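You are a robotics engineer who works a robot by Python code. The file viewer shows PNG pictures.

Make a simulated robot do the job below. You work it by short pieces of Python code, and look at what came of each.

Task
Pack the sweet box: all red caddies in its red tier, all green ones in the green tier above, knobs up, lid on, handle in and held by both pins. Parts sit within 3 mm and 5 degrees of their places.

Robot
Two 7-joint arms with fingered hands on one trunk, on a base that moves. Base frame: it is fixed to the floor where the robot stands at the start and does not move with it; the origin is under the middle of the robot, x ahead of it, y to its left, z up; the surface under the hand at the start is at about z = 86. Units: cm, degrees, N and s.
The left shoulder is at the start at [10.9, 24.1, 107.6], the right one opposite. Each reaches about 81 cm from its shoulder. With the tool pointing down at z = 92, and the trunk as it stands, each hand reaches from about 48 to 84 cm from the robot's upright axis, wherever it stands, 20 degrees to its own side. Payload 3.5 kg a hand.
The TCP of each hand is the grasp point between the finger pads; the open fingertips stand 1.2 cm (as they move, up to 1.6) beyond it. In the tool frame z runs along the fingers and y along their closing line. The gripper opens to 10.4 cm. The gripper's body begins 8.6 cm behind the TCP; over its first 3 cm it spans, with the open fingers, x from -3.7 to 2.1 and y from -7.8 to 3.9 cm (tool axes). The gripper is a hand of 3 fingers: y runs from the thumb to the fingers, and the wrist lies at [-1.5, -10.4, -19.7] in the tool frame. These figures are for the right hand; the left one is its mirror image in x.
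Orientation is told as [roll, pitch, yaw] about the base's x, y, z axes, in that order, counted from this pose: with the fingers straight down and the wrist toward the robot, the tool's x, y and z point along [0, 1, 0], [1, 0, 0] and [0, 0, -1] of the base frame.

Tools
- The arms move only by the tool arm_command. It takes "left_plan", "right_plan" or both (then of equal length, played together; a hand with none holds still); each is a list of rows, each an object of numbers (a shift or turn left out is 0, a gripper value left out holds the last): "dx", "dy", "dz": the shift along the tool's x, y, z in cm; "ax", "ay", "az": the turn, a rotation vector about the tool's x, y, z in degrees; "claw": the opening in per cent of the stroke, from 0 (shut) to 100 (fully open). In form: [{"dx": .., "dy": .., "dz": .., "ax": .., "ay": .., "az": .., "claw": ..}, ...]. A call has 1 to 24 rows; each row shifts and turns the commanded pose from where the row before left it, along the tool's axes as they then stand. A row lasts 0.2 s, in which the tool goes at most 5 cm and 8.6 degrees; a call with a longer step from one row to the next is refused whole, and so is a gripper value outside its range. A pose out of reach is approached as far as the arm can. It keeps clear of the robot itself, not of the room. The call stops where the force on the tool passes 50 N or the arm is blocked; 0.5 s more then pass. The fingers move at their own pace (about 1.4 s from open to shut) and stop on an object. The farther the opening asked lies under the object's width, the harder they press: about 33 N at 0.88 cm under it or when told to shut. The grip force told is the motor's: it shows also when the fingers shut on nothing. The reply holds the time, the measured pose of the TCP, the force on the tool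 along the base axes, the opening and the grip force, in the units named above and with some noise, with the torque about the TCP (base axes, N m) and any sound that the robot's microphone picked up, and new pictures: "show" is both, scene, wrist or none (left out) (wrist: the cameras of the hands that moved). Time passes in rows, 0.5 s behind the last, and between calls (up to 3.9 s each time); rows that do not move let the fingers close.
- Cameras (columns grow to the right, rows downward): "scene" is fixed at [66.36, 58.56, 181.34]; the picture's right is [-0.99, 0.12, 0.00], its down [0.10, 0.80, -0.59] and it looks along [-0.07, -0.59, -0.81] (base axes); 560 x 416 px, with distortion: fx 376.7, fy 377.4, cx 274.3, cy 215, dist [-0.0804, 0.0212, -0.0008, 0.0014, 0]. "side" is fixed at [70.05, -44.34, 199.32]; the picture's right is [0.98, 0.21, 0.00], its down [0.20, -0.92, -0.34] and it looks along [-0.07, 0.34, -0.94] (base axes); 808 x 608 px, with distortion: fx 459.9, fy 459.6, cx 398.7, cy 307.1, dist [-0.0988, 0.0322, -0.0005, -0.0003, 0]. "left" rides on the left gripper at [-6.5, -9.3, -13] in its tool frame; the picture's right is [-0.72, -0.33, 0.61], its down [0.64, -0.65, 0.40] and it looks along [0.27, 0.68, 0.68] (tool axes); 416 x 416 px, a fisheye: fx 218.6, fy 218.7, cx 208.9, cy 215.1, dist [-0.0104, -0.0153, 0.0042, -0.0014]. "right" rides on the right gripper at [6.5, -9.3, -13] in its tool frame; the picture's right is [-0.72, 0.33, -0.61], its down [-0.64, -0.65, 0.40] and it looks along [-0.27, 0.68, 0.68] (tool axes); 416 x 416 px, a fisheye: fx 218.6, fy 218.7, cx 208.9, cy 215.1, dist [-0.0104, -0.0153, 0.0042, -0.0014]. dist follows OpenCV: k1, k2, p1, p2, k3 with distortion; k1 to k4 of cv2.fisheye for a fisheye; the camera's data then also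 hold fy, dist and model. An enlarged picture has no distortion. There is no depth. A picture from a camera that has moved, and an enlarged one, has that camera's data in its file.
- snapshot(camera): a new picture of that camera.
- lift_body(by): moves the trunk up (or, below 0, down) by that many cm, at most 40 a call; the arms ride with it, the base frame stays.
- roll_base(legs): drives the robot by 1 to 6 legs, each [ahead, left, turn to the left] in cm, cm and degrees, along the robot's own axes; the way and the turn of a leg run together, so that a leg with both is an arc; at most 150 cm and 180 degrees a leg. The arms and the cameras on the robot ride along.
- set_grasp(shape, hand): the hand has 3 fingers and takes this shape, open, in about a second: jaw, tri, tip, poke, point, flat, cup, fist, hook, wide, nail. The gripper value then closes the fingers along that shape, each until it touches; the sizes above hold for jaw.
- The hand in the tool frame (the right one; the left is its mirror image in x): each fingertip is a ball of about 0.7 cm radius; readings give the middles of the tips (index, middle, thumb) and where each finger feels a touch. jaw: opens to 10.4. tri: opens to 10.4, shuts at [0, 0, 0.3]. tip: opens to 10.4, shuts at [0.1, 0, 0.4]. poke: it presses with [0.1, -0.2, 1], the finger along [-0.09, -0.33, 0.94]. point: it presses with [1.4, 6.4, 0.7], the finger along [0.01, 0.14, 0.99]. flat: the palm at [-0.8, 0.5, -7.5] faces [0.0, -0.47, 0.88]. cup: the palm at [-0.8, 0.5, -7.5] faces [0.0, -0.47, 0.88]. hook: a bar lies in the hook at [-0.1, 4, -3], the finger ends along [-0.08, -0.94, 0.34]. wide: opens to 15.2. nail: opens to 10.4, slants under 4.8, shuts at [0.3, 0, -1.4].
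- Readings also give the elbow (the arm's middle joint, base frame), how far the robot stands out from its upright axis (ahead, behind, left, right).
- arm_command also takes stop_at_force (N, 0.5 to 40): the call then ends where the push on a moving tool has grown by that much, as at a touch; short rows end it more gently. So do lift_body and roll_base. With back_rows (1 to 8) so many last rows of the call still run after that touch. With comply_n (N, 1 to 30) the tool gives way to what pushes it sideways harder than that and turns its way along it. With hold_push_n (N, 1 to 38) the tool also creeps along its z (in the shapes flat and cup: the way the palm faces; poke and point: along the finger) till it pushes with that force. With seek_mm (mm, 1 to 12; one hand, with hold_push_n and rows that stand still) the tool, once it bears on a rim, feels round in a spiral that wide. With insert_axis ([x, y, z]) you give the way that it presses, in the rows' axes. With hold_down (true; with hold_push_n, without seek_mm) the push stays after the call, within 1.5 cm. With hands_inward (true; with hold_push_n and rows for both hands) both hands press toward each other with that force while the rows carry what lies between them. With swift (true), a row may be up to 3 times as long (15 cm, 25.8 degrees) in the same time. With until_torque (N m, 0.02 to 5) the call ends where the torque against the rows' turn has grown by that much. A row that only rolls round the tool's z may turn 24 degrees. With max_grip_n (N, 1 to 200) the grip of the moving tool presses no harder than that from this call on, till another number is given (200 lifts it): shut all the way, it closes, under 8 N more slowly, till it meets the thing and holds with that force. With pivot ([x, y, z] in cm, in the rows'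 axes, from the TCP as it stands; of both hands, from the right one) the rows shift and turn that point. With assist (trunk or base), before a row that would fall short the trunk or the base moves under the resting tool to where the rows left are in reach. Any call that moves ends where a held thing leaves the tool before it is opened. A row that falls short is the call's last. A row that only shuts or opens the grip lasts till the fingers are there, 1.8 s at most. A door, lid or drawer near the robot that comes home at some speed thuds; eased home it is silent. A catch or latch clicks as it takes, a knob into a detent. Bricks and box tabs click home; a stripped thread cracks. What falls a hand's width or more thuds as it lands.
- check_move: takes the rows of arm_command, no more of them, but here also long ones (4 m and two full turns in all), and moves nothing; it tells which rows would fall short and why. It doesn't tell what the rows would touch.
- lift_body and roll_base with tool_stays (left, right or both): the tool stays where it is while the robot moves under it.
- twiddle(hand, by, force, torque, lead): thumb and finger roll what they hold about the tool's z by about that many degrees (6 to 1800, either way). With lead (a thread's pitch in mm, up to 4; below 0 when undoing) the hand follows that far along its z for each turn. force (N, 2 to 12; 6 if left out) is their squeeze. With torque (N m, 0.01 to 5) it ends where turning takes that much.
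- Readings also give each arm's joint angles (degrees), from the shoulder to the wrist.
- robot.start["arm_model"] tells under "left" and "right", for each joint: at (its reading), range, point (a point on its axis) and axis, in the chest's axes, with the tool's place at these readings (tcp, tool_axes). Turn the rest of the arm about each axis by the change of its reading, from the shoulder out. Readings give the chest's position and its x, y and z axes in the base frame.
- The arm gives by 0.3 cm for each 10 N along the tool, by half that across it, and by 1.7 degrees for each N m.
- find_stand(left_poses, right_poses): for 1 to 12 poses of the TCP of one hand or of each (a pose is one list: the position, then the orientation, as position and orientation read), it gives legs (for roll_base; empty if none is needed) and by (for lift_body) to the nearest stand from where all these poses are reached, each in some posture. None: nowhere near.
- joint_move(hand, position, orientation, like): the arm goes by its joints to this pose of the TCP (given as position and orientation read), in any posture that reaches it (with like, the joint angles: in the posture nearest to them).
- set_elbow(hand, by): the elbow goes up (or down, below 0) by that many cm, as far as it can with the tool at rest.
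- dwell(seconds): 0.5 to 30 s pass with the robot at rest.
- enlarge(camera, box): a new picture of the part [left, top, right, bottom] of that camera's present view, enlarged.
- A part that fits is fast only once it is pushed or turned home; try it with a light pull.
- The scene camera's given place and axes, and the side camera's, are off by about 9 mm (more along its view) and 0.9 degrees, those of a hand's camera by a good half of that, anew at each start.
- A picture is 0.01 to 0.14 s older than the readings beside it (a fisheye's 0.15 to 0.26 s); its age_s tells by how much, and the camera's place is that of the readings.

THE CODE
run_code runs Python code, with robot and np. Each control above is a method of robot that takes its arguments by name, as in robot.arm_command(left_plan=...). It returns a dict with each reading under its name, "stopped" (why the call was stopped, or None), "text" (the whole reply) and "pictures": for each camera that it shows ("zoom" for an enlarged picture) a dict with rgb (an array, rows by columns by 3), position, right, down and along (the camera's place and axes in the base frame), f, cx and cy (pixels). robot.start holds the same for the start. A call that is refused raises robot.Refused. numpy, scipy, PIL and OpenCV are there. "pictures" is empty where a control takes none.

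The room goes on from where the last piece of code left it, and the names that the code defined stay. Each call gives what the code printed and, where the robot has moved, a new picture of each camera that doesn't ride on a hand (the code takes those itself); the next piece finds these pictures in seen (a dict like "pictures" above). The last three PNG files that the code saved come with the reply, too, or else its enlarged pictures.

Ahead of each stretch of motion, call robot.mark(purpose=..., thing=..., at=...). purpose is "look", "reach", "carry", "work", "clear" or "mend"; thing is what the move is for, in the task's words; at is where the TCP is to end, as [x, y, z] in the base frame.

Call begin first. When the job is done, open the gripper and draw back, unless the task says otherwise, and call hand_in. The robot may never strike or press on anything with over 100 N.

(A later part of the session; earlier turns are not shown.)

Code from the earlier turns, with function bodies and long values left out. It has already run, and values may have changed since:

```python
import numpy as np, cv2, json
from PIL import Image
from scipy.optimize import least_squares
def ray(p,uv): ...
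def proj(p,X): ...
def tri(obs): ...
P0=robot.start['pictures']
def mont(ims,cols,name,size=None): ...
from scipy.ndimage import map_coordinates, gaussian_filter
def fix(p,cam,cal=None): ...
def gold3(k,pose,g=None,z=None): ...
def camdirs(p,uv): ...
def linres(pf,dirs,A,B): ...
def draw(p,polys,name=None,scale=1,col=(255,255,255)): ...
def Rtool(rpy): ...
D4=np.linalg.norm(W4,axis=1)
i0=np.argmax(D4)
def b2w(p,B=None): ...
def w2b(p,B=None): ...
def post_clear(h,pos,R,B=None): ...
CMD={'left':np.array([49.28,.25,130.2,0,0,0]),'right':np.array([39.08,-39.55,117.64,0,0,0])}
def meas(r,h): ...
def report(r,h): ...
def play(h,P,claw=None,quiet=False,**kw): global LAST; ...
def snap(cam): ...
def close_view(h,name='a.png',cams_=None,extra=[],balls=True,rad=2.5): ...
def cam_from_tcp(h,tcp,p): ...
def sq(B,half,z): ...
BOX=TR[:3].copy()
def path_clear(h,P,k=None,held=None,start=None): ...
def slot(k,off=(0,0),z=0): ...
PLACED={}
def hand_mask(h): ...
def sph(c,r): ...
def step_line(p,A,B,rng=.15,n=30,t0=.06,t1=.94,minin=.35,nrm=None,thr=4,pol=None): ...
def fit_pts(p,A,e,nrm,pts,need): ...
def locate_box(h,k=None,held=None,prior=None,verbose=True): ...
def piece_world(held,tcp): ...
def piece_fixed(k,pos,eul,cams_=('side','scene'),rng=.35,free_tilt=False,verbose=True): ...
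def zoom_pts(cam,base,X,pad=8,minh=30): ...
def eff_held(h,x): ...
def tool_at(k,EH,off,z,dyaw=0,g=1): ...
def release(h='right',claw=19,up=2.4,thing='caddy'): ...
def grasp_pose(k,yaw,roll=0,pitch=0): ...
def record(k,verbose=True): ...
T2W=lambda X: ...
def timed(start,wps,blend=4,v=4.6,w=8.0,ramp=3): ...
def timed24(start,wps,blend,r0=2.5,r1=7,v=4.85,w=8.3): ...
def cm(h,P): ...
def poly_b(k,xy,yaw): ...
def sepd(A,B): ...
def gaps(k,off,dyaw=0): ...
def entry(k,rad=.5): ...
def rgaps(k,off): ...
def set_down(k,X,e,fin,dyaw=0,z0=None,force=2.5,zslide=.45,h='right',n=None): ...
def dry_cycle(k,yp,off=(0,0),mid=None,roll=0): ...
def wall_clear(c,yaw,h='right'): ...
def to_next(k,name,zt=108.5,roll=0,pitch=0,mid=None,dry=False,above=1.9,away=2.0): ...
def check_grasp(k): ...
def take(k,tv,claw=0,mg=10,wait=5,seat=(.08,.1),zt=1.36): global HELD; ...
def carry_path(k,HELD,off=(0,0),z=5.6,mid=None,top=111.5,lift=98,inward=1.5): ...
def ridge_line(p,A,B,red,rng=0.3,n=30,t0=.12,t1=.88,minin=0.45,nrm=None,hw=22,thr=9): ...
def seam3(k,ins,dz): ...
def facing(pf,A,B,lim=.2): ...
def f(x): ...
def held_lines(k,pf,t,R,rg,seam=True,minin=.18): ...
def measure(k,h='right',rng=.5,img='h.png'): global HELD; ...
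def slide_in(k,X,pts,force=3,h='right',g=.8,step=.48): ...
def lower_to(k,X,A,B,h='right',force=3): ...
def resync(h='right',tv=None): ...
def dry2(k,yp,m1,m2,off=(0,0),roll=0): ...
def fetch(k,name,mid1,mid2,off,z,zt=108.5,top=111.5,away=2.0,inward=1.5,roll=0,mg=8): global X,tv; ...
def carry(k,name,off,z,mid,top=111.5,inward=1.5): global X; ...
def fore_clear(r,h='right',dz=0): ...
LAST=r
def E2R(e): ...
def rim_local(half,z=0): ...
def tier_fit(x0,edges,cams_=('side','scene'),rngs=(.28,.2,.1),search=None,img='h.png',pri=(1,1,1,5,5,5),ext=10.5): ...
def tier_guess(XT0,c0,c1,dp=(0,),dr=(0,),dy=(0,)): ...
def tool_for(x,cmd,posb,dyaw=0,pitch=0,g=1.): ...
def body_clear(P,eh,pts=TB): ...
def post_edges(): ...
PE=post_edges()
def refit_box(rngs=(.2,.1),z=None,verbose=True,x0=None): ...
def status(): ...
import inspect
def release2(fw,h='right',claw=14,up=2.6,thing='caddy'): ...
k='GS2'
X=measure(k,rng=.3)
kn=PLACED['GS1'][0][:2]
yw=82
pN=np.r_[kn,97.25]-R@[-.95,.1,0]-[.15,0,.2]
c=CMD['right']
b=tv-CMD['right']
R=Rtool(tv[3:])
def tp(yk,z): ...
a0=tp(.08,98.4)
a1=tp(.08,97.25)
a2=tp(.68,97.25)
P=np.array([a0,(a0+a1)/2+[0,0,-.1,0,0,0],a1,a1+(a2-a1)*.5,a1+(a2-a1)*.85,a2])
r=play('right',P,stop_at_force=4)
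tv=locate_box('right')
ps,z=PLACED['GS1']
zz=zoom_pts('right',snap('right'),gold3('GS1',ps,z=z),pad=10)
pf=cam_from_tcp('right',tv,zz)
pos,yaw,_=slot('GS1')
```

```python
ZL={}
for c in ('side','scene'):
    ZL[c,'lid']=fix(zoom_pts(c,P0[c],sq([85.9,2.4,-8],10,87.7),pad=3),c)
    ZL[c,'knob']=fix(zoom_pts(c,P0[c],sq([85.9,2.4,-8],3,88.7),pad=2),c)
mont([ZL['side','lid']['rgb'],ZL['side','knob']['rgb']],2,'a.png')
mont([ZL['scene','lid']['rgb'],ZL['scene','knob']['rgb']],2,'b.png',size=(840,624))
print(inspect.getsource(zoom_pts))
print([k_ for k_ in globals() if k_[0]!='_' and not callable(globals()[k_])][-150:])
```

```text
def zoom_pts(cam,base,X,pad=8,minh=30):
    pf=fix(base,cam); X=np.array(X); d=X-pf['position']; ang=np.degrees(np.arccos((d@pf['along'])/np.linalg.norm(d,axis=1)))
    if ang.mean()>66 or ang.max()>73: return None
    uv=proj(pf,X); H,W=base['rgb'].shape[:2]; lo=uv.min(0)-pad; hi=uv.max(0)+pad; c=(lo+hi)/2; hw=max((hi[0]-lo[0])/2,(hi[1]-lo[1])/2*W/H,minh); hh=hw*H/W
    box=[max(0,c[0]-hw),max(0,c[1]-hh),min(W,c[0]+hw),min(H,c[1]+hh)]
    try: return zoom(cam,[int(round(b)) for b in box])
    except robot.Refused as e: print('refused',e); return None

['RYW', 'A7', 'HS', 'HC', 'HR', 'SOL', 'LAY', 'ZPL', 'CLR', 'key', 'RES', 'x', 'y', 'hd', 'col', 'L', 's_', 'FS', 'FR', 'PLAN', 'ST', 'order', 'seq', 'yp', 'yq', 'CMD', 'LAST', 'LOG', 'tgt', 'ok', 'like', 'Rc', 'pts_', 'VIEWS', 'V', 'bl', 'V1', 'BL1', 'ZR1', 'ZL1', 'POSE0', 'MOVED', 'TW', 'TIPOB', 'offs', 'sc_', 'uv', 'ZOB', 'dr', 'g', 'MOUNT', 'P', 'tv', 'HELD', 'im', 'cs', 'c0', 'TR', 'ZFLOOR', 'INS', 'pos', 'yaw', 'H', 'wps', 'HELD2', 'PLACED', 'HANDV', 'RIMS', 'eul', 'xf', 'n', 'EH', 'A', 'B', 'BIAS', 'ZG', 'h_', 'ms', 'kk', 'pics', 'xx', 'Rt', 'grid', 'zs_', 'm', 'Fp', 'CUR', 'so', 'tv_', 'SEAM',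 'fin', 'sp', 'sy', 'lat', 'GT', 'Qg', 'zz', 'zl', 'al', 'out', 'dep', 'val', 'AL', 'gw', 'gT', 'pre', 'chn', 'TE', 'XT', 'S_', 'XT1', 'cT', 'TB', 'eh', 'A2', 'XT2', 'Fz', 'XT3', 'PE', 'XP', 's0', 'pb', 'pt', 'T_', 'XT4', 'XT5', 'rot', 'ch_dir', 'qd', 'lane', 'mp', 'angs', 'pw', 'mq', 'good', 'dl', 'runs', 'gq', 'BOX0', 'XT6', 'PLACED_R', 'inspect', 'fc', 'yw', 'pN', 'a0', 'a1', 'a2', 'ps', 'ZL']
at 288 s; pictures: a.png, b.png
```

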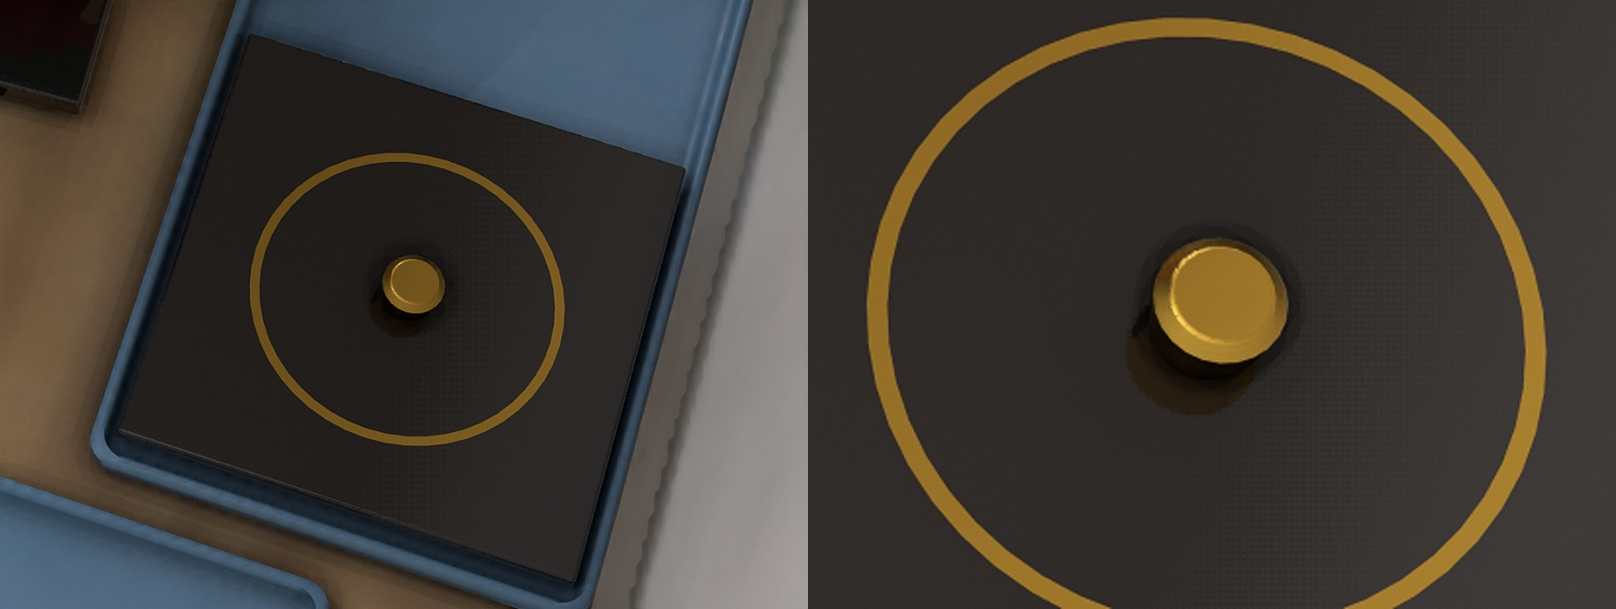

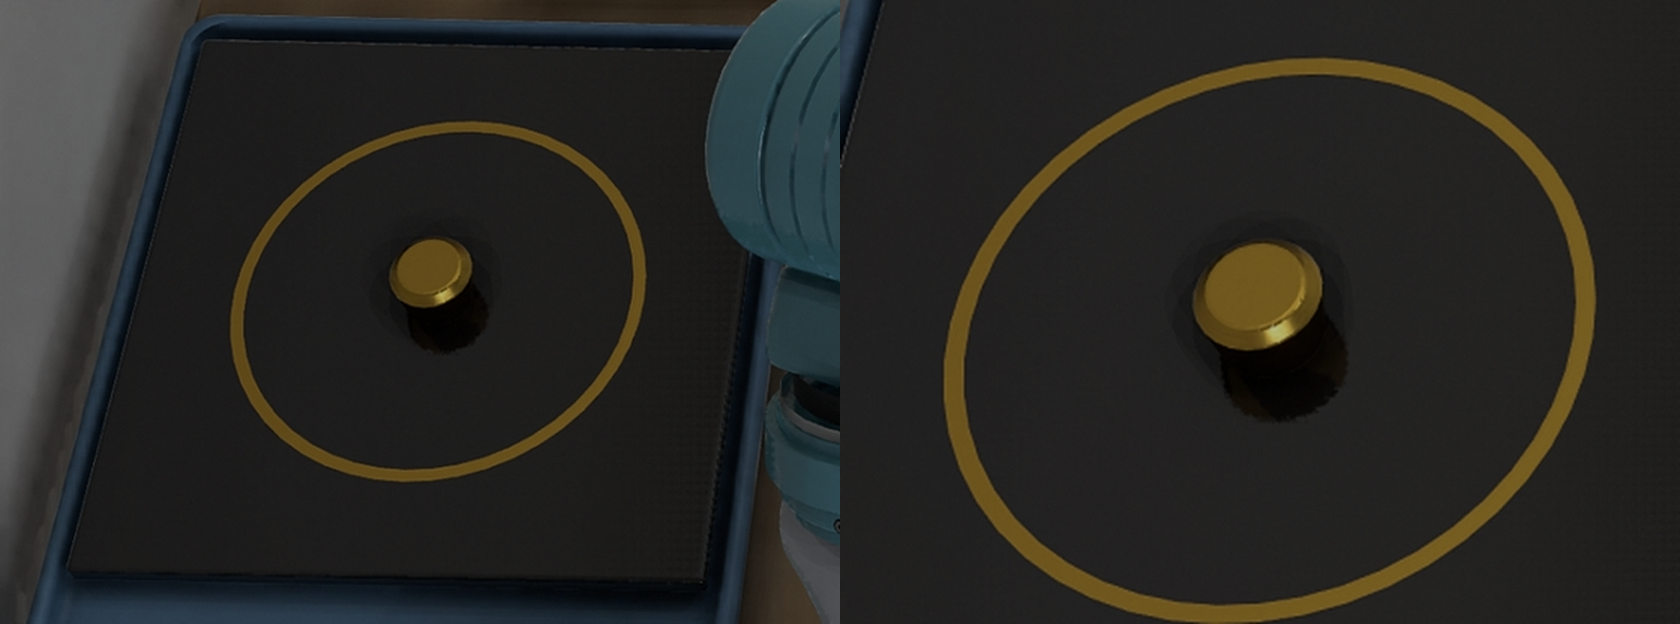

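```python
def ring_pts(p,x,r,rng=.6,n=72,hw=.32,thr=14,z=0,mode='ridge'):
    im=p['rgb'].astype(float); ch=gaussian_filter(im[...,0]-.9*im[...,2],.7); H,W=ch.shape; R=E2R(x[3:]); out=[]
    ss=np.arange(-rng-hw,rng+hw,.01); m=int(hw/.01)
    for a in np.linspace(0,2*np.pi,n,endpoint=False):
        X=(np.c_[(r+ss)*np.cos(a),(r+ss)*np.sin(a),z+0*ss])@R.T+x[:3]
        if np.any((X-p['position'])@p['along']<1): continue
        uv=proj(p,X)
        if uv.min()<1 or uv[:,0].max()>W-2 or uv[:,1].max()>H-2: continue
        v=gaussian_filter(map_coordinates(ch,[uv[:,1],uv[:,0]],order=1),3)
        if mode=='ridge':
            sc=np.minimum(v[m:-m]-v[:-2*m],v[m:-m]-v[2*m:]); i=np.argmax(sc)
            if not sc[i]>thr: continue
            j=i+m; w=np.clip(v[j-m:j+m+1]-(v[j]-sc[i]*.6),0,None); s=(w*ss[j-m:j+m+1]).sum()/w.sum()
        else:
            g=v[:-10]-v[10:]; i=np.argmax(g)
            if g[i]<thr: continue
            s=ss[i+5]
        out.append(proj(p,np.array([(r+s)*np.cos(a),(r+s)*np.sin(a),z])@R.T+x[:3])[0])
    return np.array(out).reshape(-1,2)
def ring_res(p,uv,x,r,z=0):
    if len(uv)==0: return np.zeros(0)
    R=E2R(x[3:]); o=R.T@(p['position']-x[:3]); d=ray(p,uv)@R; X=o+d*((z-o[2])/d[:,2])[:,None]; return np.hypot(X[:,0],X[:,1])-r
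LID={'r':5.9,'h':9.72}
def lid_fit(x0,rngs=(.6,.25,.12),free=False,extra=None,img='h.png',pri=(1,1,1,8,8,8)):
    x=np.r_[np.array(x0,float),LID['r'],LID['h']]; x0=x.copy(); Wd=lambda x,L:L@E2R(x[3:6]).T+x[:3]
    bb=np.r_[Wd(x,rim_local(10.8,1)),Wd(x,rim_local(10.8,-1))]; pics=[fix(zoom_pts(c,P0[c],bb,pad=2),c) for c in ('side','scene')]+(extra or [])
    for it,rg in enumerate(rngs):
        rp=[ring_pts(p,x[:6],x[6],rng=rg) for p in pics]; ob=[]; R=E2R(x[3:6]); Q=rim_local(x[7],0)
        if it or rg<.7:
          for n,pf in enumerate(pics):
            for j in range(4):
                A,B=Q[j],Q[(j+1)%4]; e_=B-A; nr=R@np.array([-e_[1],e_[0],0])/np.linalg.norm(e_)
                l=step_line(pf,R@A+x[:3],R@B+x[:3],min(rg,.35),n=40,minin=.25,nrm=nr)
                if l is not None: ob.append((n,j,camdirs(pf,l)))
        def res(y):
            Q=rim_local(y[7],0); return [ring_res(p,u,y[:6],y[6]) for p,u in zip(pics,rp)],[linres(pics[n],d,*Wd(y,Q[[j,(j+1)%4]])) for n,j,d in ob]
        def f(y):
            a,b=res(y); return np.concatenate([np.concatenate(a)/.04]+[b_/.04 for b_ in b]+[(y-x0)/(list(pri)+([.5,.5] if free else [.002,.002]))])
        s=least_squares(f,x,loss='cauchy'); x=s.x
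    sd=np.sqrt(np.diag(np.linalg.inv(s.jac.T@s.jac))); a,b=res(x)
    print('  lid',x[:6],'box',w2b(x[:3])[0],'dyaw %.2f'%(x[5]-BOX[2]),'r,h',x[6:],'sd',sd[:6],'\n   ring n',[len(u) for u in rp],'rms',[round(float(np.median(abs(a_))),3) if len(a_) else None for a_ in a],'edges',[(n,j,np.round(b_,2).tolist()) for (n,j,_),b_ in zip(ob,b)])
    t=np.linspace(0,2*np.pi,40,endpoint=False); pl=[Wd(x,rim_local(x[7],0)),Wd(x,np.c_[x[6]*np.cos(t),x[6]*np.sin(t),0*t])]
    ims=[draw(pf,pl,scale=560/pf['rgb'].shape[0]) for pf in pics]; Image.fromarray(np.hstack([i[:560] for i in ims])).save(img)
    if free: LID.update(r=x[6],h=x[7])
    return x[:6]
XL=lid_fit([85.9,2.4,87.7,0,0,-8],free=True)
# knob head
pk=[ZL['side','knob'],ZL['scene','knob']]; y=np.r_[XL[:2],89.3,1.25]
for rg in (.4,.15):
    rp=[ring_pts(p,np.r_[y[:3],0,0,0],y[3],rng=rg,hw=.05,mode='step',thr=8) for p in pk]
    y=least_squares(lambda y:np.concatenate([ring_res(p,u,np.r_[y[:3],0,0,0],y[3]) for p,u in zip(pk,rp)])/.02,y,loss='cauchy').x
print('knob head',y)
print(tri([(pk[0],(415,291)),(pk[1],((1257-840)*560/840,287*416/624))]))
```

```text
lid [85.96  2.39 87.71 -0.02  0.02 -8.15] box [ 25.66 -19.64  87.71] dyaw -2.91 r,h [6.4  9.72] sd [0.01 0.   0.01 0.09 0.14 0.14] 
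   ring n [72, 72] rms [0.005, 0.004] edges [(0, 0, [0.0, 0.02]), (0, 1, [0.05, 0.03]), (0, 2, [-0.02, -0.07]), (0, 3, [-0.1, -0.11]), (1, 0, [-0.01, -0.02]), (1, 1, [0.01, -0.01]), (1, 2, [0.05, -0.0]), (1, 3, [-0.01, 0.02])]
knob head [85.98  2.38 89.06  1.26]
(array([85.93,  2.46, 89.46]), [0.04, 0.04])
at 288 s; pictures: h.png
```

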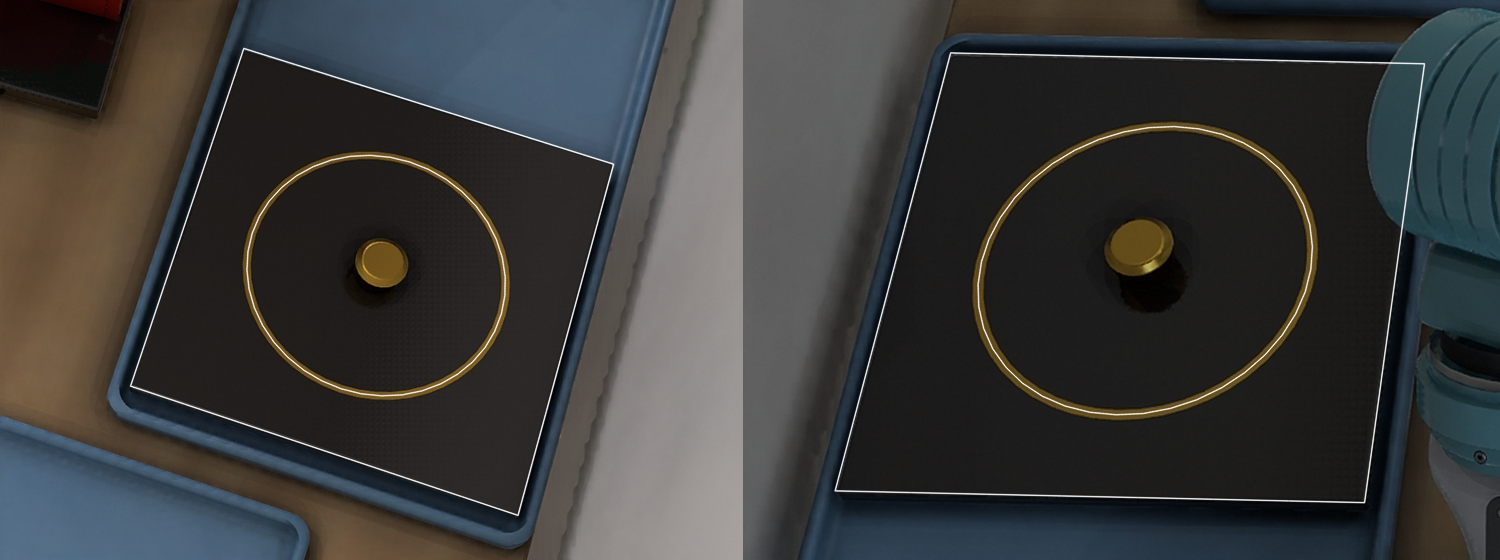

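```python
for c in ('side','scene'):
    ZL[c,'pins']=fix(zoom_pts(c,P0[c],sq([38.7,-45.5,-8],5.5,88.5),pad=2),c)
    ZL[c,'handle']=fix(zoom_pts(c,P0[c],np.array([[38,-27,88],[43,-1,88]]),pad=3),c)
mont([ZL['side','pins']['rgb'],ZL['scene','pins']['rgb']],2,'a.png',size=(970,728))
hz=[fix(zoom_pts('side',P0['side'],np.array([[x_,y_,88]]),pad=3,minh=30),'side') for x_,y_ in ((42,-4),(39.2,-24))]
mont([ZL['side','handle']['rgb'],ZL['scene','handle']['rgb']]+[h_['rgb'] for h_ in hz],2,'b.png',size=(808,608))
print(D4[i0],D4[-1])
```

```text
58.2937317485639 15.89264855637408
at 288 s; pictures: a.png, b.png
```

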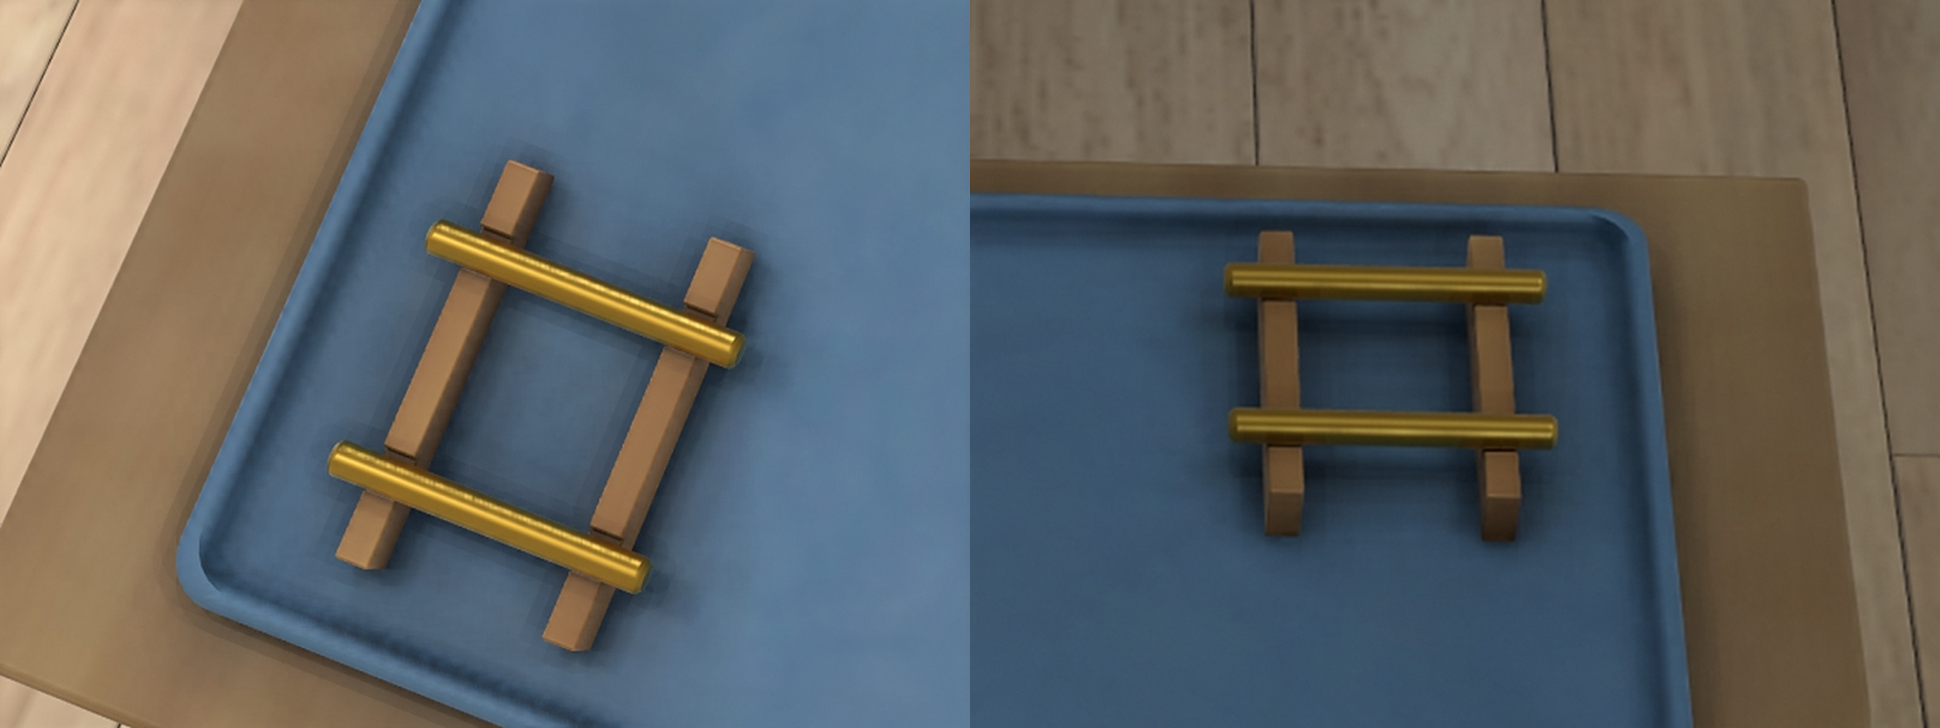

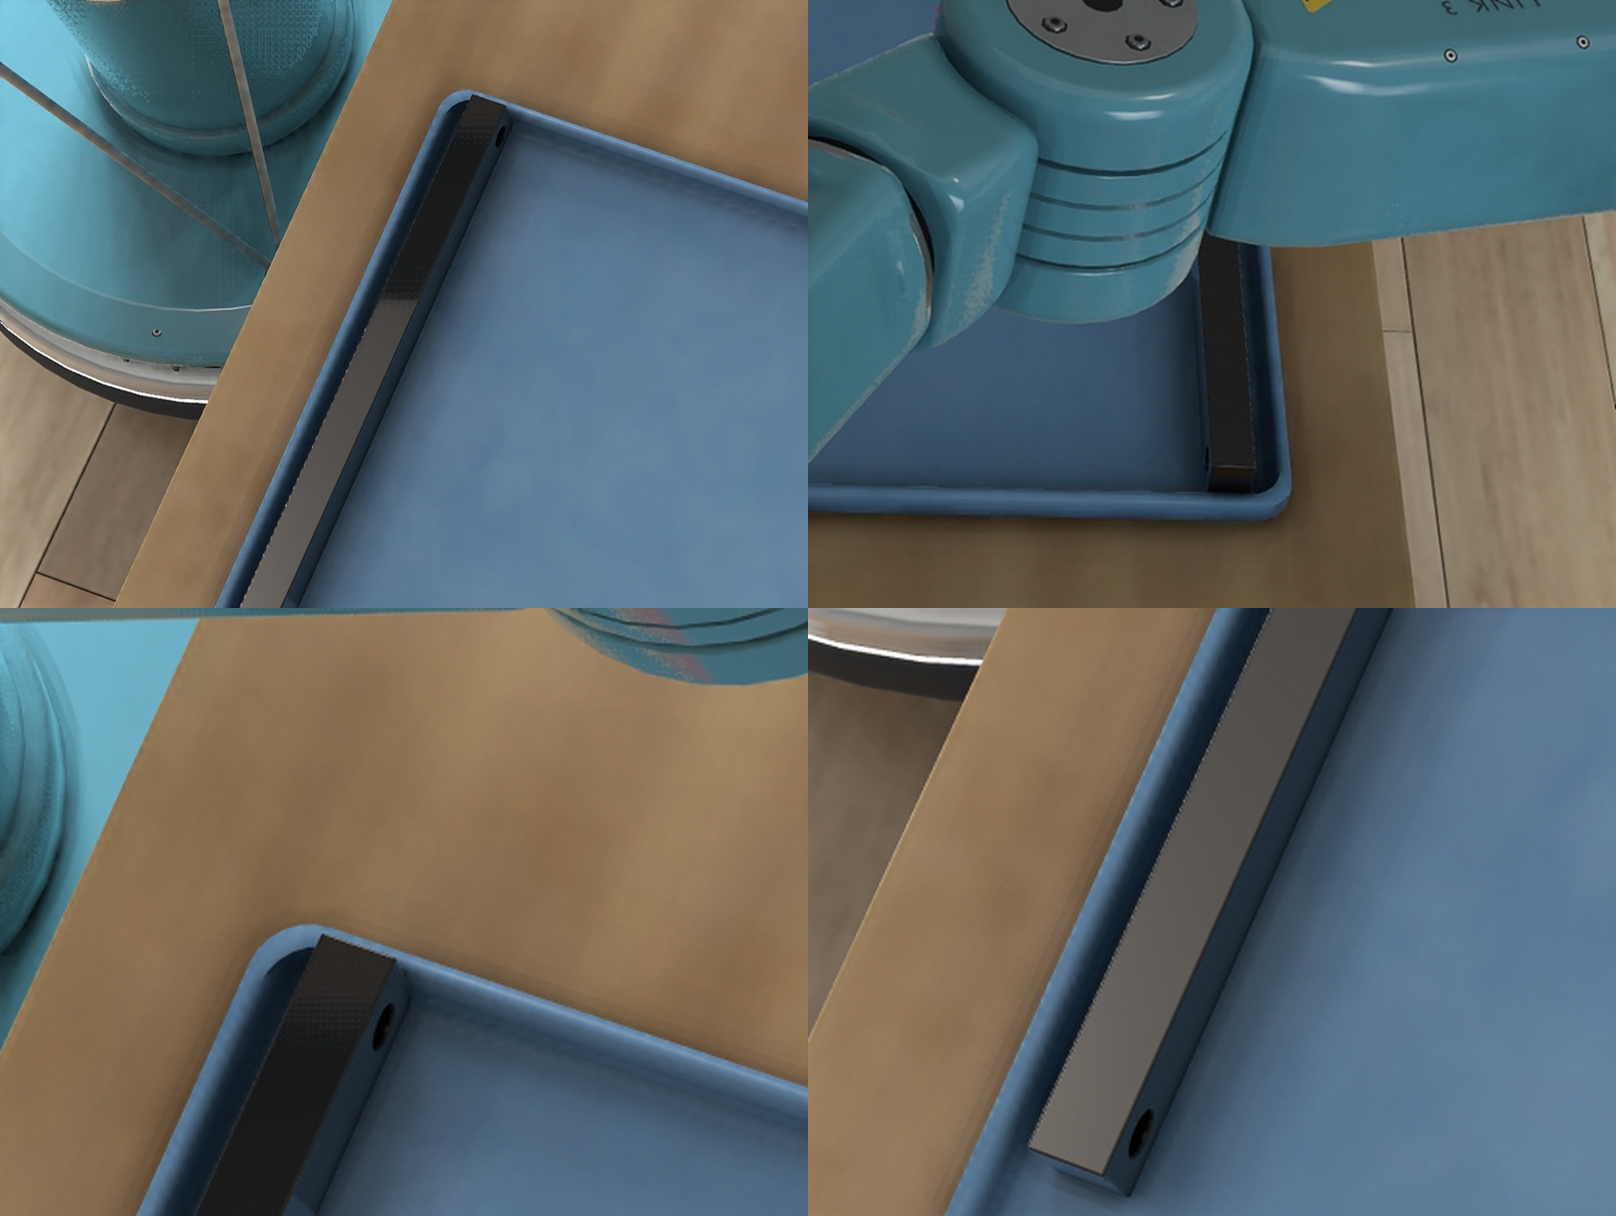

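```python
c=CMD['right'].copy(); b=np.array([.2,-.05,.15])
def lid_path(yw,pitch=0):
    R=Rtool([0,pitch,yw]); g=np.r_[np.r_[XL[:2],89.0]-R@[0,.12,0]-b,0,pitch,yw]; h=g.copy(); h[2]+=2.3
    wps=[c+[0,.35,.1,0,0,0],c+[-.3,.35,4,0,0,0],[76,18,103.5,0,pitch/2,50],[g[0]-1.5,g[1]+1,97,*g[3:]],h]
    return timed24(c,wps,[.3,2.5,10,4],r0=3,r1=5),g
for yw in (0,10,20):
    P,g=lid_path(yw); H=np.r_[BOX[:2],108.5,0,0,yw+3]
    print(yw,len(P),path_clear('right',P),cm('right',P),'|',cm('right',np.array([P[3],P[len(P)//2],P[-1],g,g+[0,0,4,0,0,0],[80,5,101,*g[3:]],[72,14,109,*g[3:]],H,H-[0,0,8.5,0,0,0]])))
```

```text
0 16 (np.float64(3.17), None) every row is in reach | every row is in reach
10 14 (np.float64(3.16), None) every row is in reach | every row is in reach
20 13 (np.float64(3.16), None) every row is in reach | every row is in reach
at 288 s; pictures: scene, side
```

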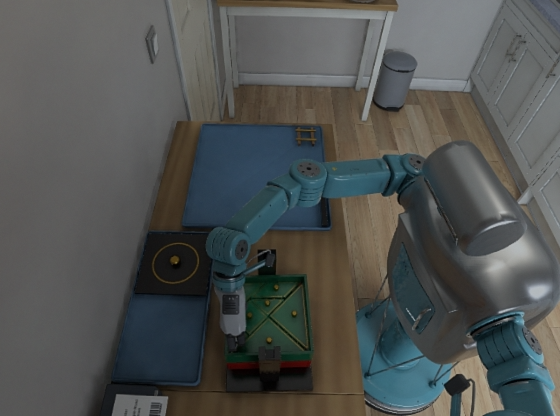

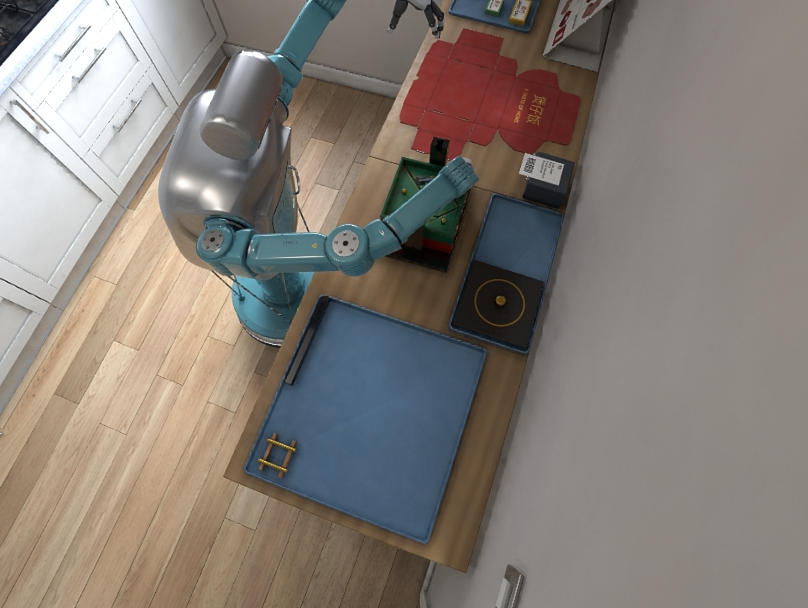

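```python
yw=8; R=Rtool([0,0,yw]); gL=np.r_[np.r_[XL[:2],89.0]-R@[0,.12,0]-b,0,0,yw]; h_=gL+[0,0,2.5,0,0,0]
wps=[c+[0,.35,.1,0,0,0],c+[-.3,.35,5.2,0,0,0],[76,18,104,0,0,50],[gL[0]-1.5,gL[1]+1,97.5,*gL[3:]],h_]
P=timed24(c,wps,[.3,2.5,10,4],r0=3.5,r1=5); print(len(P),P[:5],cm('right',P))
robot.mark(purpose='reach',thing='lid',at=[float(v) for v in gL[:3]])
r=play('right',P,claw=[None]*4+[42]*(len(P)-4)); print(r['right_fingertips'])
XL=lid_fit(XL,rngs=(.2,.1),img='b.png')
status()
close_view('right','a.png',rad=3.5)
```

```text
15 [[ 69.04  28.3   98.03   0.     0.    82.  ]
 [ 68.91  28.28 100.39   0.     0.    81.93]
 [ 69.82  26.82 102.51   0.     0.    77.41]
 [ 71.64  24.22 102.95   0.     0.    69.33]
 [ 73.46  21.62 103.34   0.     0.    61.25]] every row is in reach
right t 291.3 stop None | pos [85.47, 2.4, 91.49] [0.1, 0.0, 7.9] err [-0.17 -0.02  0.14  0.1   0.   -0.1 ] 
   F [-0.8, -0.3, -0.1] T [-0.04, -0.02, -0.02] open 4.41 grip 0.0 elbow [49.47, -10.93, 110.79] q [111.1, 20.7, -99.8, 44.1, 85.3, -54.9, 24.5]
    {"right joints allow a turn about the tool's z of": [40.0, -20.0]}
[[0.81, 2.94, 0.33], [-0.8, 2.96, 0.4], [0.01, -3.05, 0.39]]
  lid [85.96  2.39 87.7  -0.07  0.07 -8.08] box [ 25.65 -19.64  87.7 ] dyaw -2.84 r,h [6.4  9.72] sd [0.01 0.01 0.01 0.14 0.17 0.15] 
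   ring n [43, 58] rms [0.006, 0.005] edges [(0, 0, [-0.01, 0.02]), (0, 1, [0.05, 0.05]), (0, 2, [-0.02, -0.04]), (0, 3, [0.08, 0.08]), (1, 0, [-0.02, -0.01]), (1, 1, [0.01, 0.01]), (1, 2, [0.04, -0.0]), (1, 3, [0.01, -0.09])]
box moved [-0.   -0.01  0.01]
  placed GL1 off [-0.04  0.15] z 95.8 dyaw -0.12 edges 5
  placed GL2 off [-0.09  0.  ] z 95.79 dyaw -0.02 edges 6
  placed GS1 off [0.03 0.04] z 95.79 dyaw -0.52 edges 6
  placed GQ off [-0.15  0.14] z 95.79 dyaw -0.91 edges 8
  placed GM off [0.07 0.17] z 95.8 dyaw 1.28 edges 5
  placed GP off [ 0.11 -0.08] z 95.8 dyaw 0.11 edges 7
  placed GS2 off [0.1  0.15] z 95.79 dyaw -0.93 edges 6
at 291 s; pictures: scene, side, b.png, a.png
```

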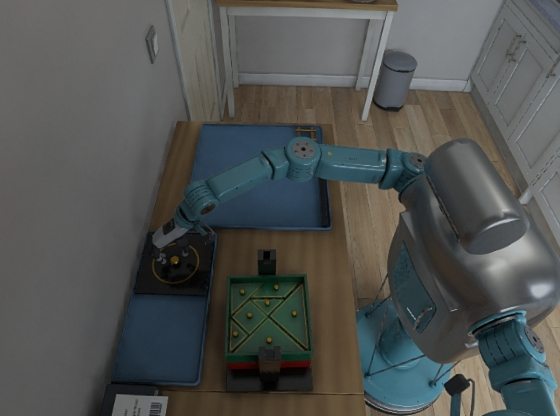

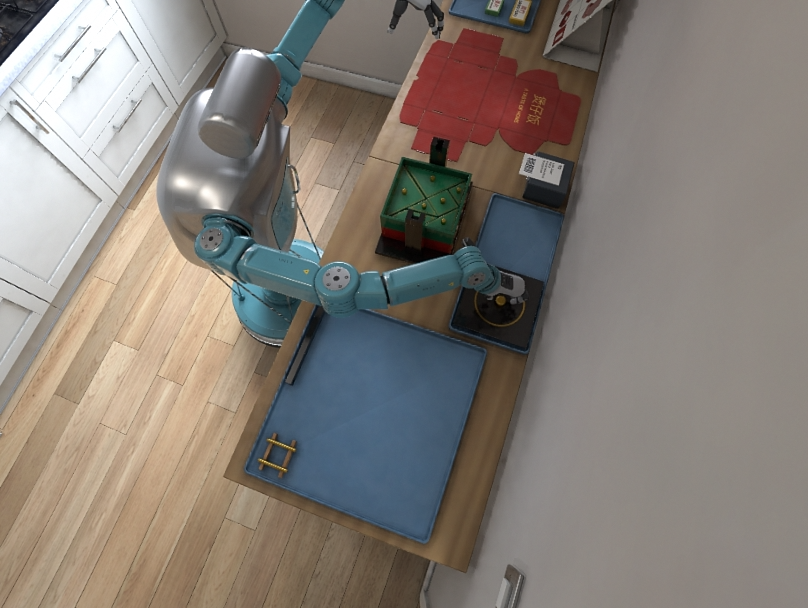

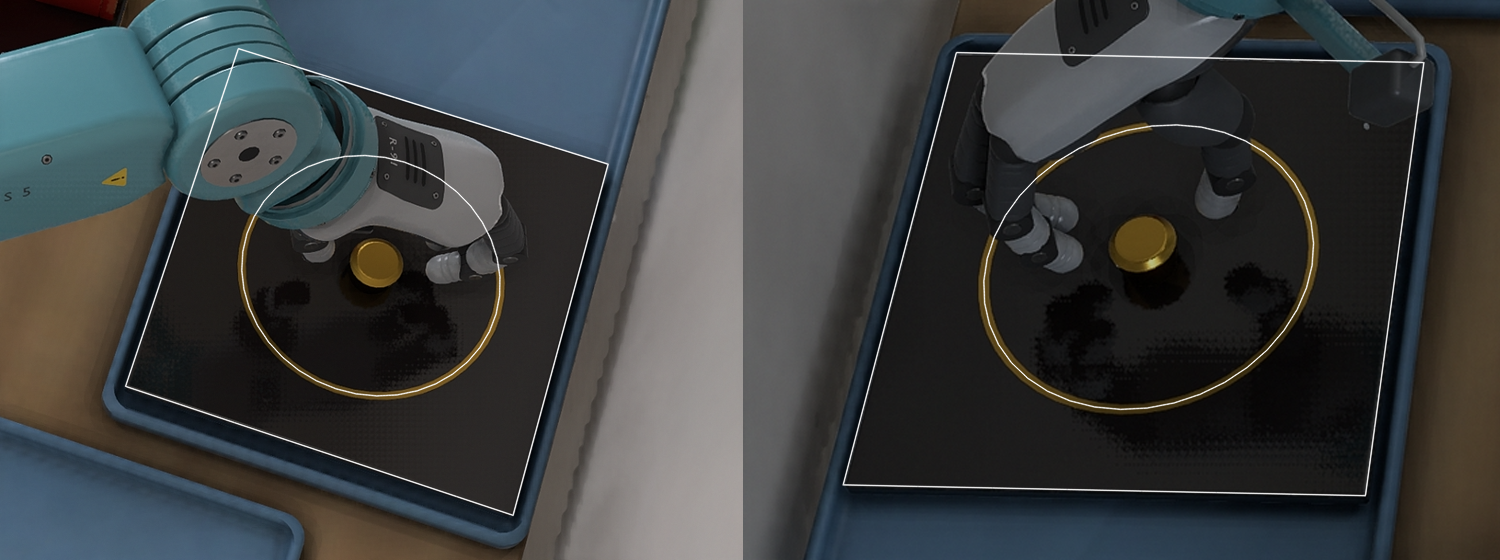

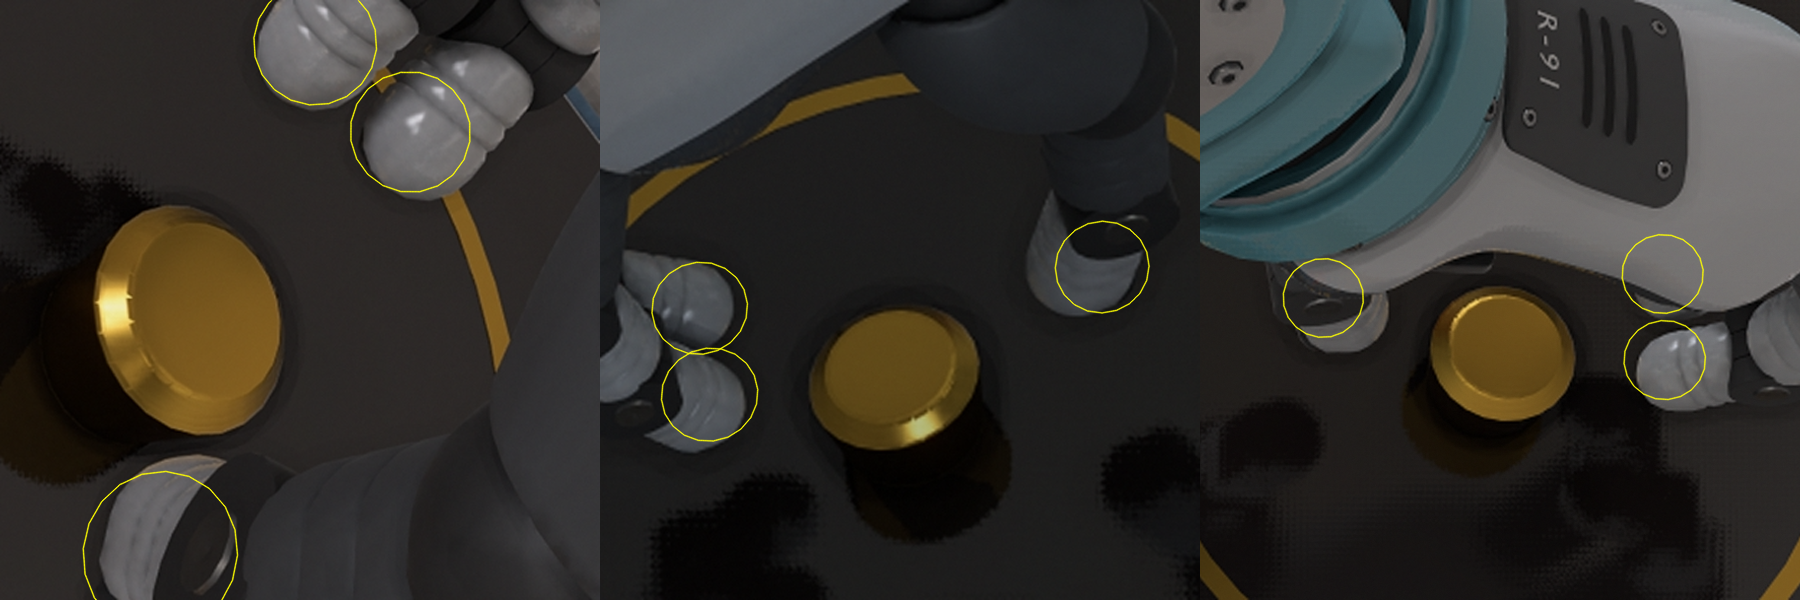

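```python
XP=tier_fit([*BOX[:2],104.9,0,0,BOX[2]],PE,ext=13,rngs=(.2,.12,.08),img='b.png'); print(XP,BOX)
def loc_ring(h,x,prior=None):
    prior=(meas(LAST,h)+CMD[h])/2+np.r_[.2,0,0,0,0,0] if prior is None else prior; y=prior.copy(); bs=snap(h)
    t=np.linspace(0,2*np.pi,24,endpoint=False); Wd=lambda L:L@E2R(x[3:6]).T+x[:3]
    zs=[zoom_pts(h,bs,Wd(np.c_[6.9*np.cos(t[i:i+9]),6.9*np.sin(t[i:i+9]),0*t[i:i+9]]),pad=6) for i in (0,8,15)]; zs=[z for z in zs if z is not None]
    zk=zoom_pts(h,bs,Wd(np.c_[1.8*np.cos(t),1.8*np.sin(t),0*t+1.3]),pad=6)
    for rg in (.5,.15):
        rp=[ring_pts(cam_from_tcp(h,y,z),x,LID['r'],rng=rg) for z in zs]
        kp=ring_pts(cam_from_tcp(h,y,zk),x,1.26,rng=min(rg,.3),hw=.05,mode='step',thr=8,z=1.35)
        f=lambda y:np.concatenate([ring_res(cam_from_tcp(h,y,z),u,x,LID['r'])/.05 for z,u in zip(zs,rp)]+[ring_res(cam_from_tcp(h,y,zk),kp,x,1.26,1.35)/.15,(y-prior)/[.3,.3,.2,.15,.15,.2]])
        s=least_squares(f,y,loss='cauchy'); y=s.x
    print('  tcp',y,'minus cmd',y-CMD[h],'n',[len(u) for u in rp],len(kp),'med',np.median(abs(s.fun[:-6])).round(2)); return y
tv=loc_ring('right',XL)
pz=[fix(zoom_pts(c_,P0[c_],b2w([[0,sy_*11.4,103.5]]),pad=3,minh=26),c_) for c_ in ('side','scene') for sy_ in (-1,1)]
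mont([p_['rgb'] for p_ in pz],2,'a.png',size=(808,608))
```

```text
fit: box [  0.02   0.07 105.02] roll,pitch,dyaw [ 0.14  0.02 -0.04] sd [0.01 0.01 0.02 0.08 0.58 0.04] n 32 med res 0.023
[ 62.23  24.35 105.02   0.14   0.02  -5.26] [62.2  24.28 -5.22]
  tcp [85.78  2.41 91.35 -0.02 -0.01  7.95] minus cmd [ 0.13 -0.02  0.   -0.02 -0.01 -0.05] n [27, 30, 21] 72 med 0.16
at 291 s; pictures: b.png, a.png
```

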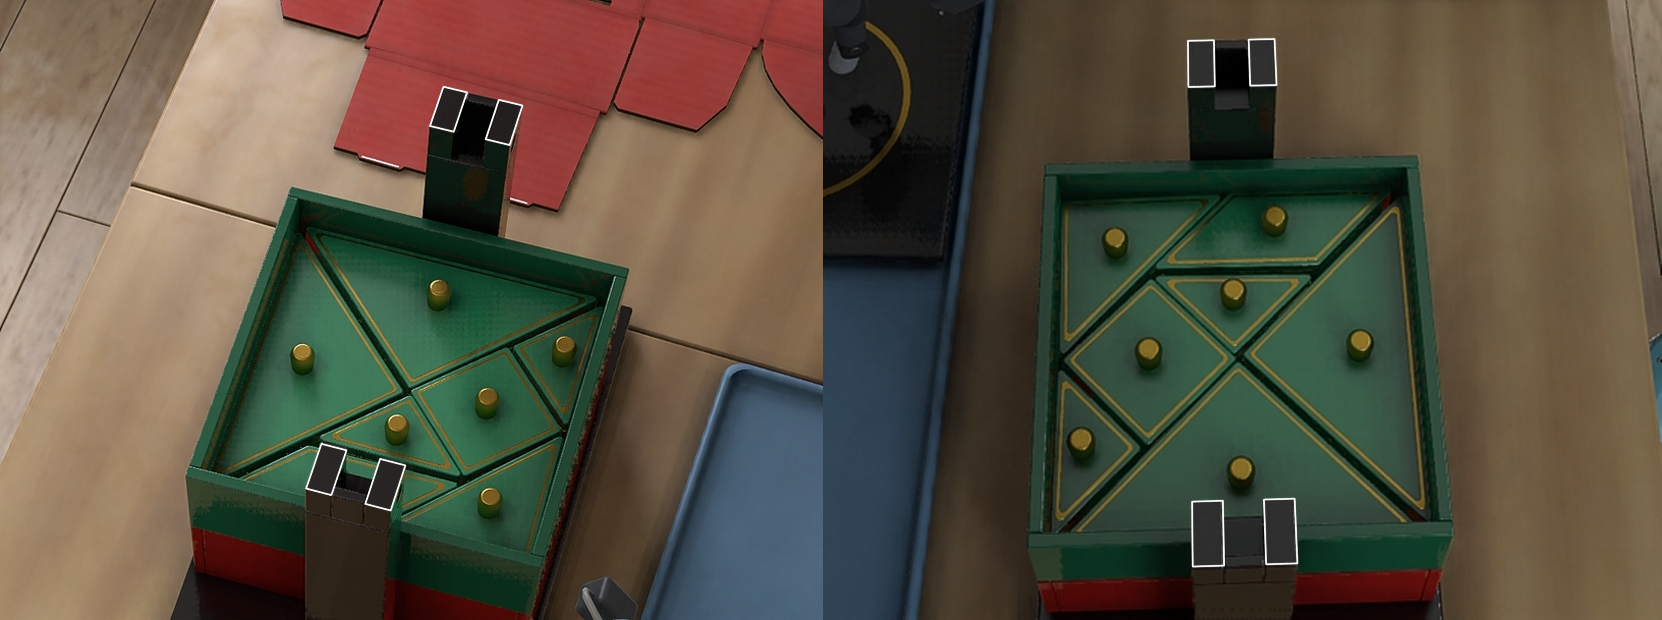

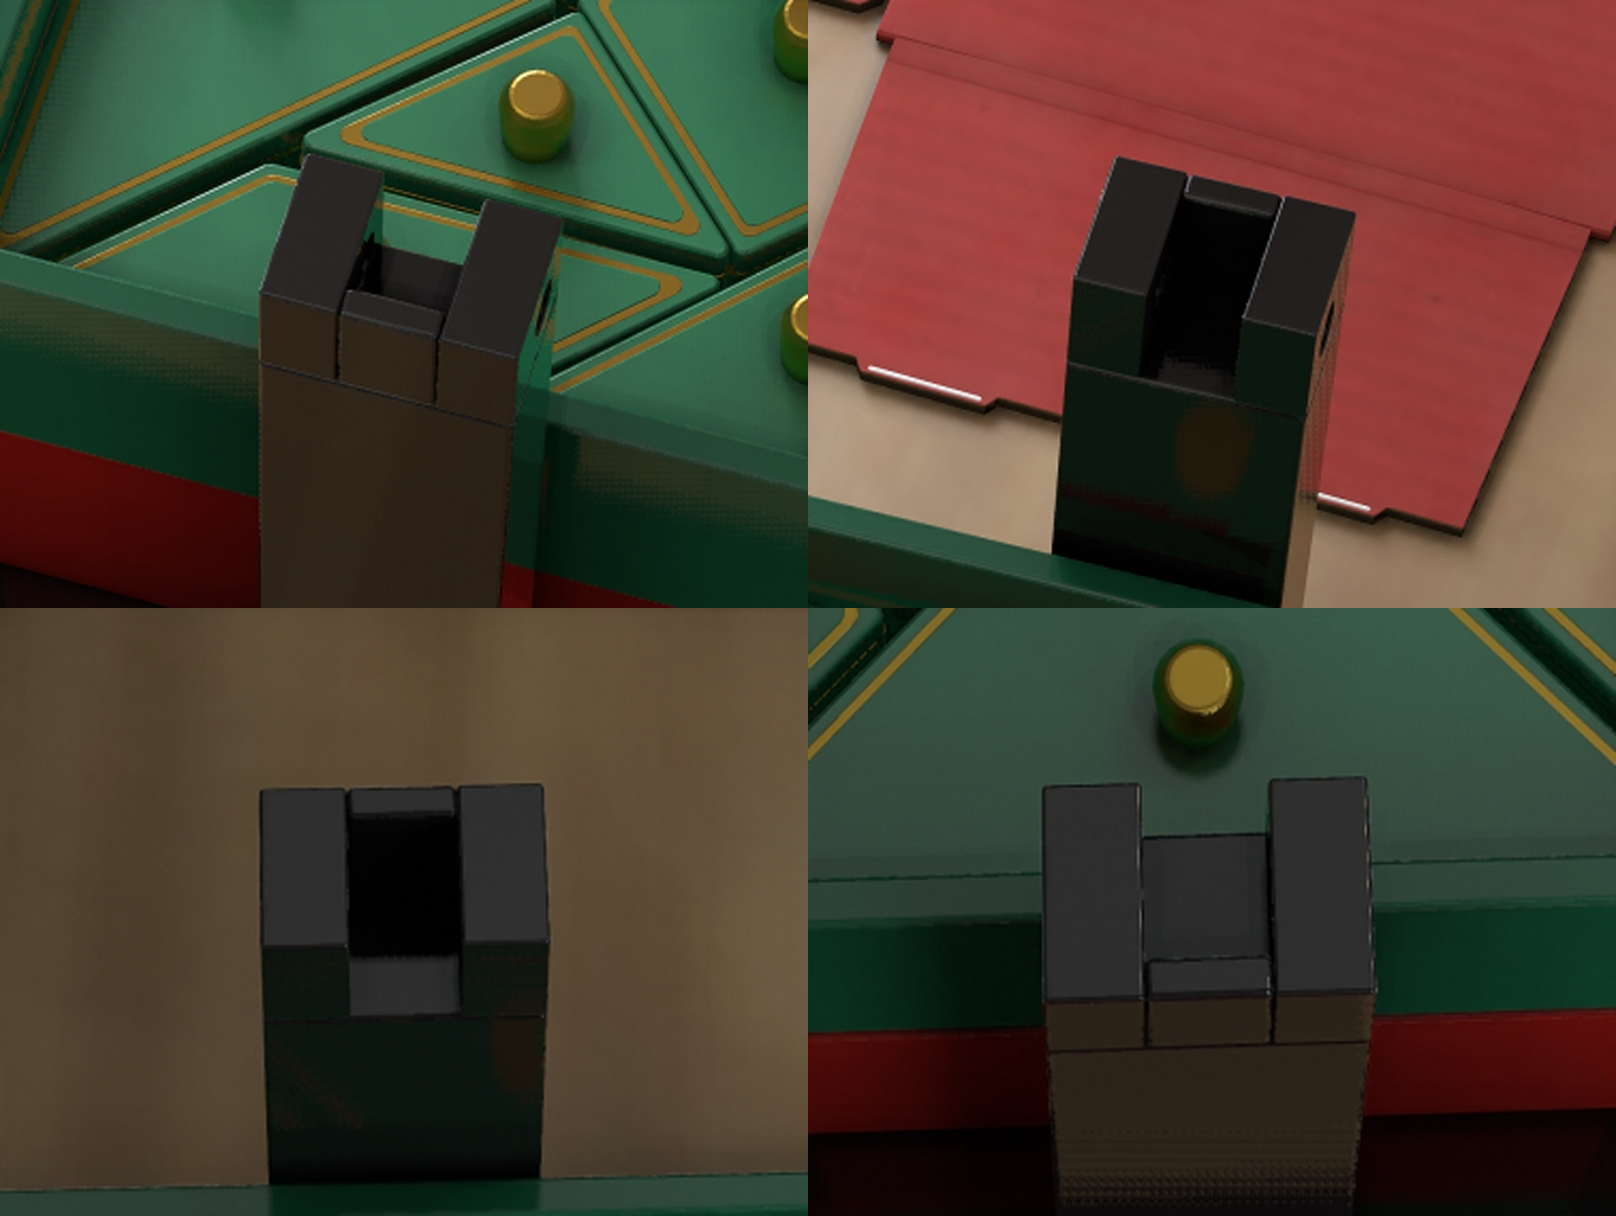

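```python
PZ0=pz
c=CMD['right'].copy(); g=c.copy(); g[:3]+=np.r_[85.84,2.37,89.03]-tv[:3]
r=play('right',[c+(g-c)*.4,c+(g-c)*.85,g,g,g,g,g,g],claw=[None]*3+[0]*5,max_grip_n=20); print(r['right_fingertips'])
XL1=lid_fit(XL,rngs=(.3,.1),img='b.png'); tv=loc_ring('right',XL1)
close_view('right','a.png',rad=3,balls=False)
```

```text
right t 294.6 stop None | pos [85.69, 2.38, 89.12] [0.1, 0.0, 7.8] err [-0.02 -0.01  0.09  0.1   0.   -0.2 ] 
   F [0.3, -0.3, 0.4] T [-0.02, -0.04, -0.06] open 1.7 grip 13.7 elbow [49.74, -11.3, 109.91] q [108.7, 20.7, -99.8, 44.0, 84.0, -52.8, 25.1]
    {'left_mean force': [0.02, 0.06, -0.25], 'right_mean force': [-0.08, -0.08, -0.24], 'right_touch': [[0.85, 0.85, 0.34], [-0.69, 0.81, 0.29], [0.11, -1.38, 0.2]], "right joints allow a turn about the tool's z of": [40.0, -20.0]}
[[0.9, 1.37, 0.38], [-0.84, 1.2, 0.46], [-0.06, -1.81, 0.29]]
  lid [85.75  2.37 87.7  -0.17 -0.06 -8.01] box [ 25.44 -19.68  87.7 ] dyaw -2.79 r,h [6.4  9.72] sd [0.01 0.01 0.01 0.19 0.19 0.15] 
   ring n [41, 52] rms [0.005, 0.004] edges [(0, 0, [-0.01, 0.02]), (0, 1, [0.05, 0.03]), (0, 2, [-0.01, -0.04]), (0, 3, [0.08, 0.05]), (1, 0, [-0.01, -0.05]), (1, 1, [0.0, -0.0]), (1, 2, [0.06, -0.0]), (1, 3, [0.0, 0.07])]
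  tcp [85.87  2.31 89.08 -0.02 -0.05  7.9 ] minus cmd [ 0.17 -0.08  0.06 -0.02 -0.05 -0.1 ] n [26, 29, 18] 59 med 0.2
at 295 s; pictures: scene, side, b.png, a.png
```

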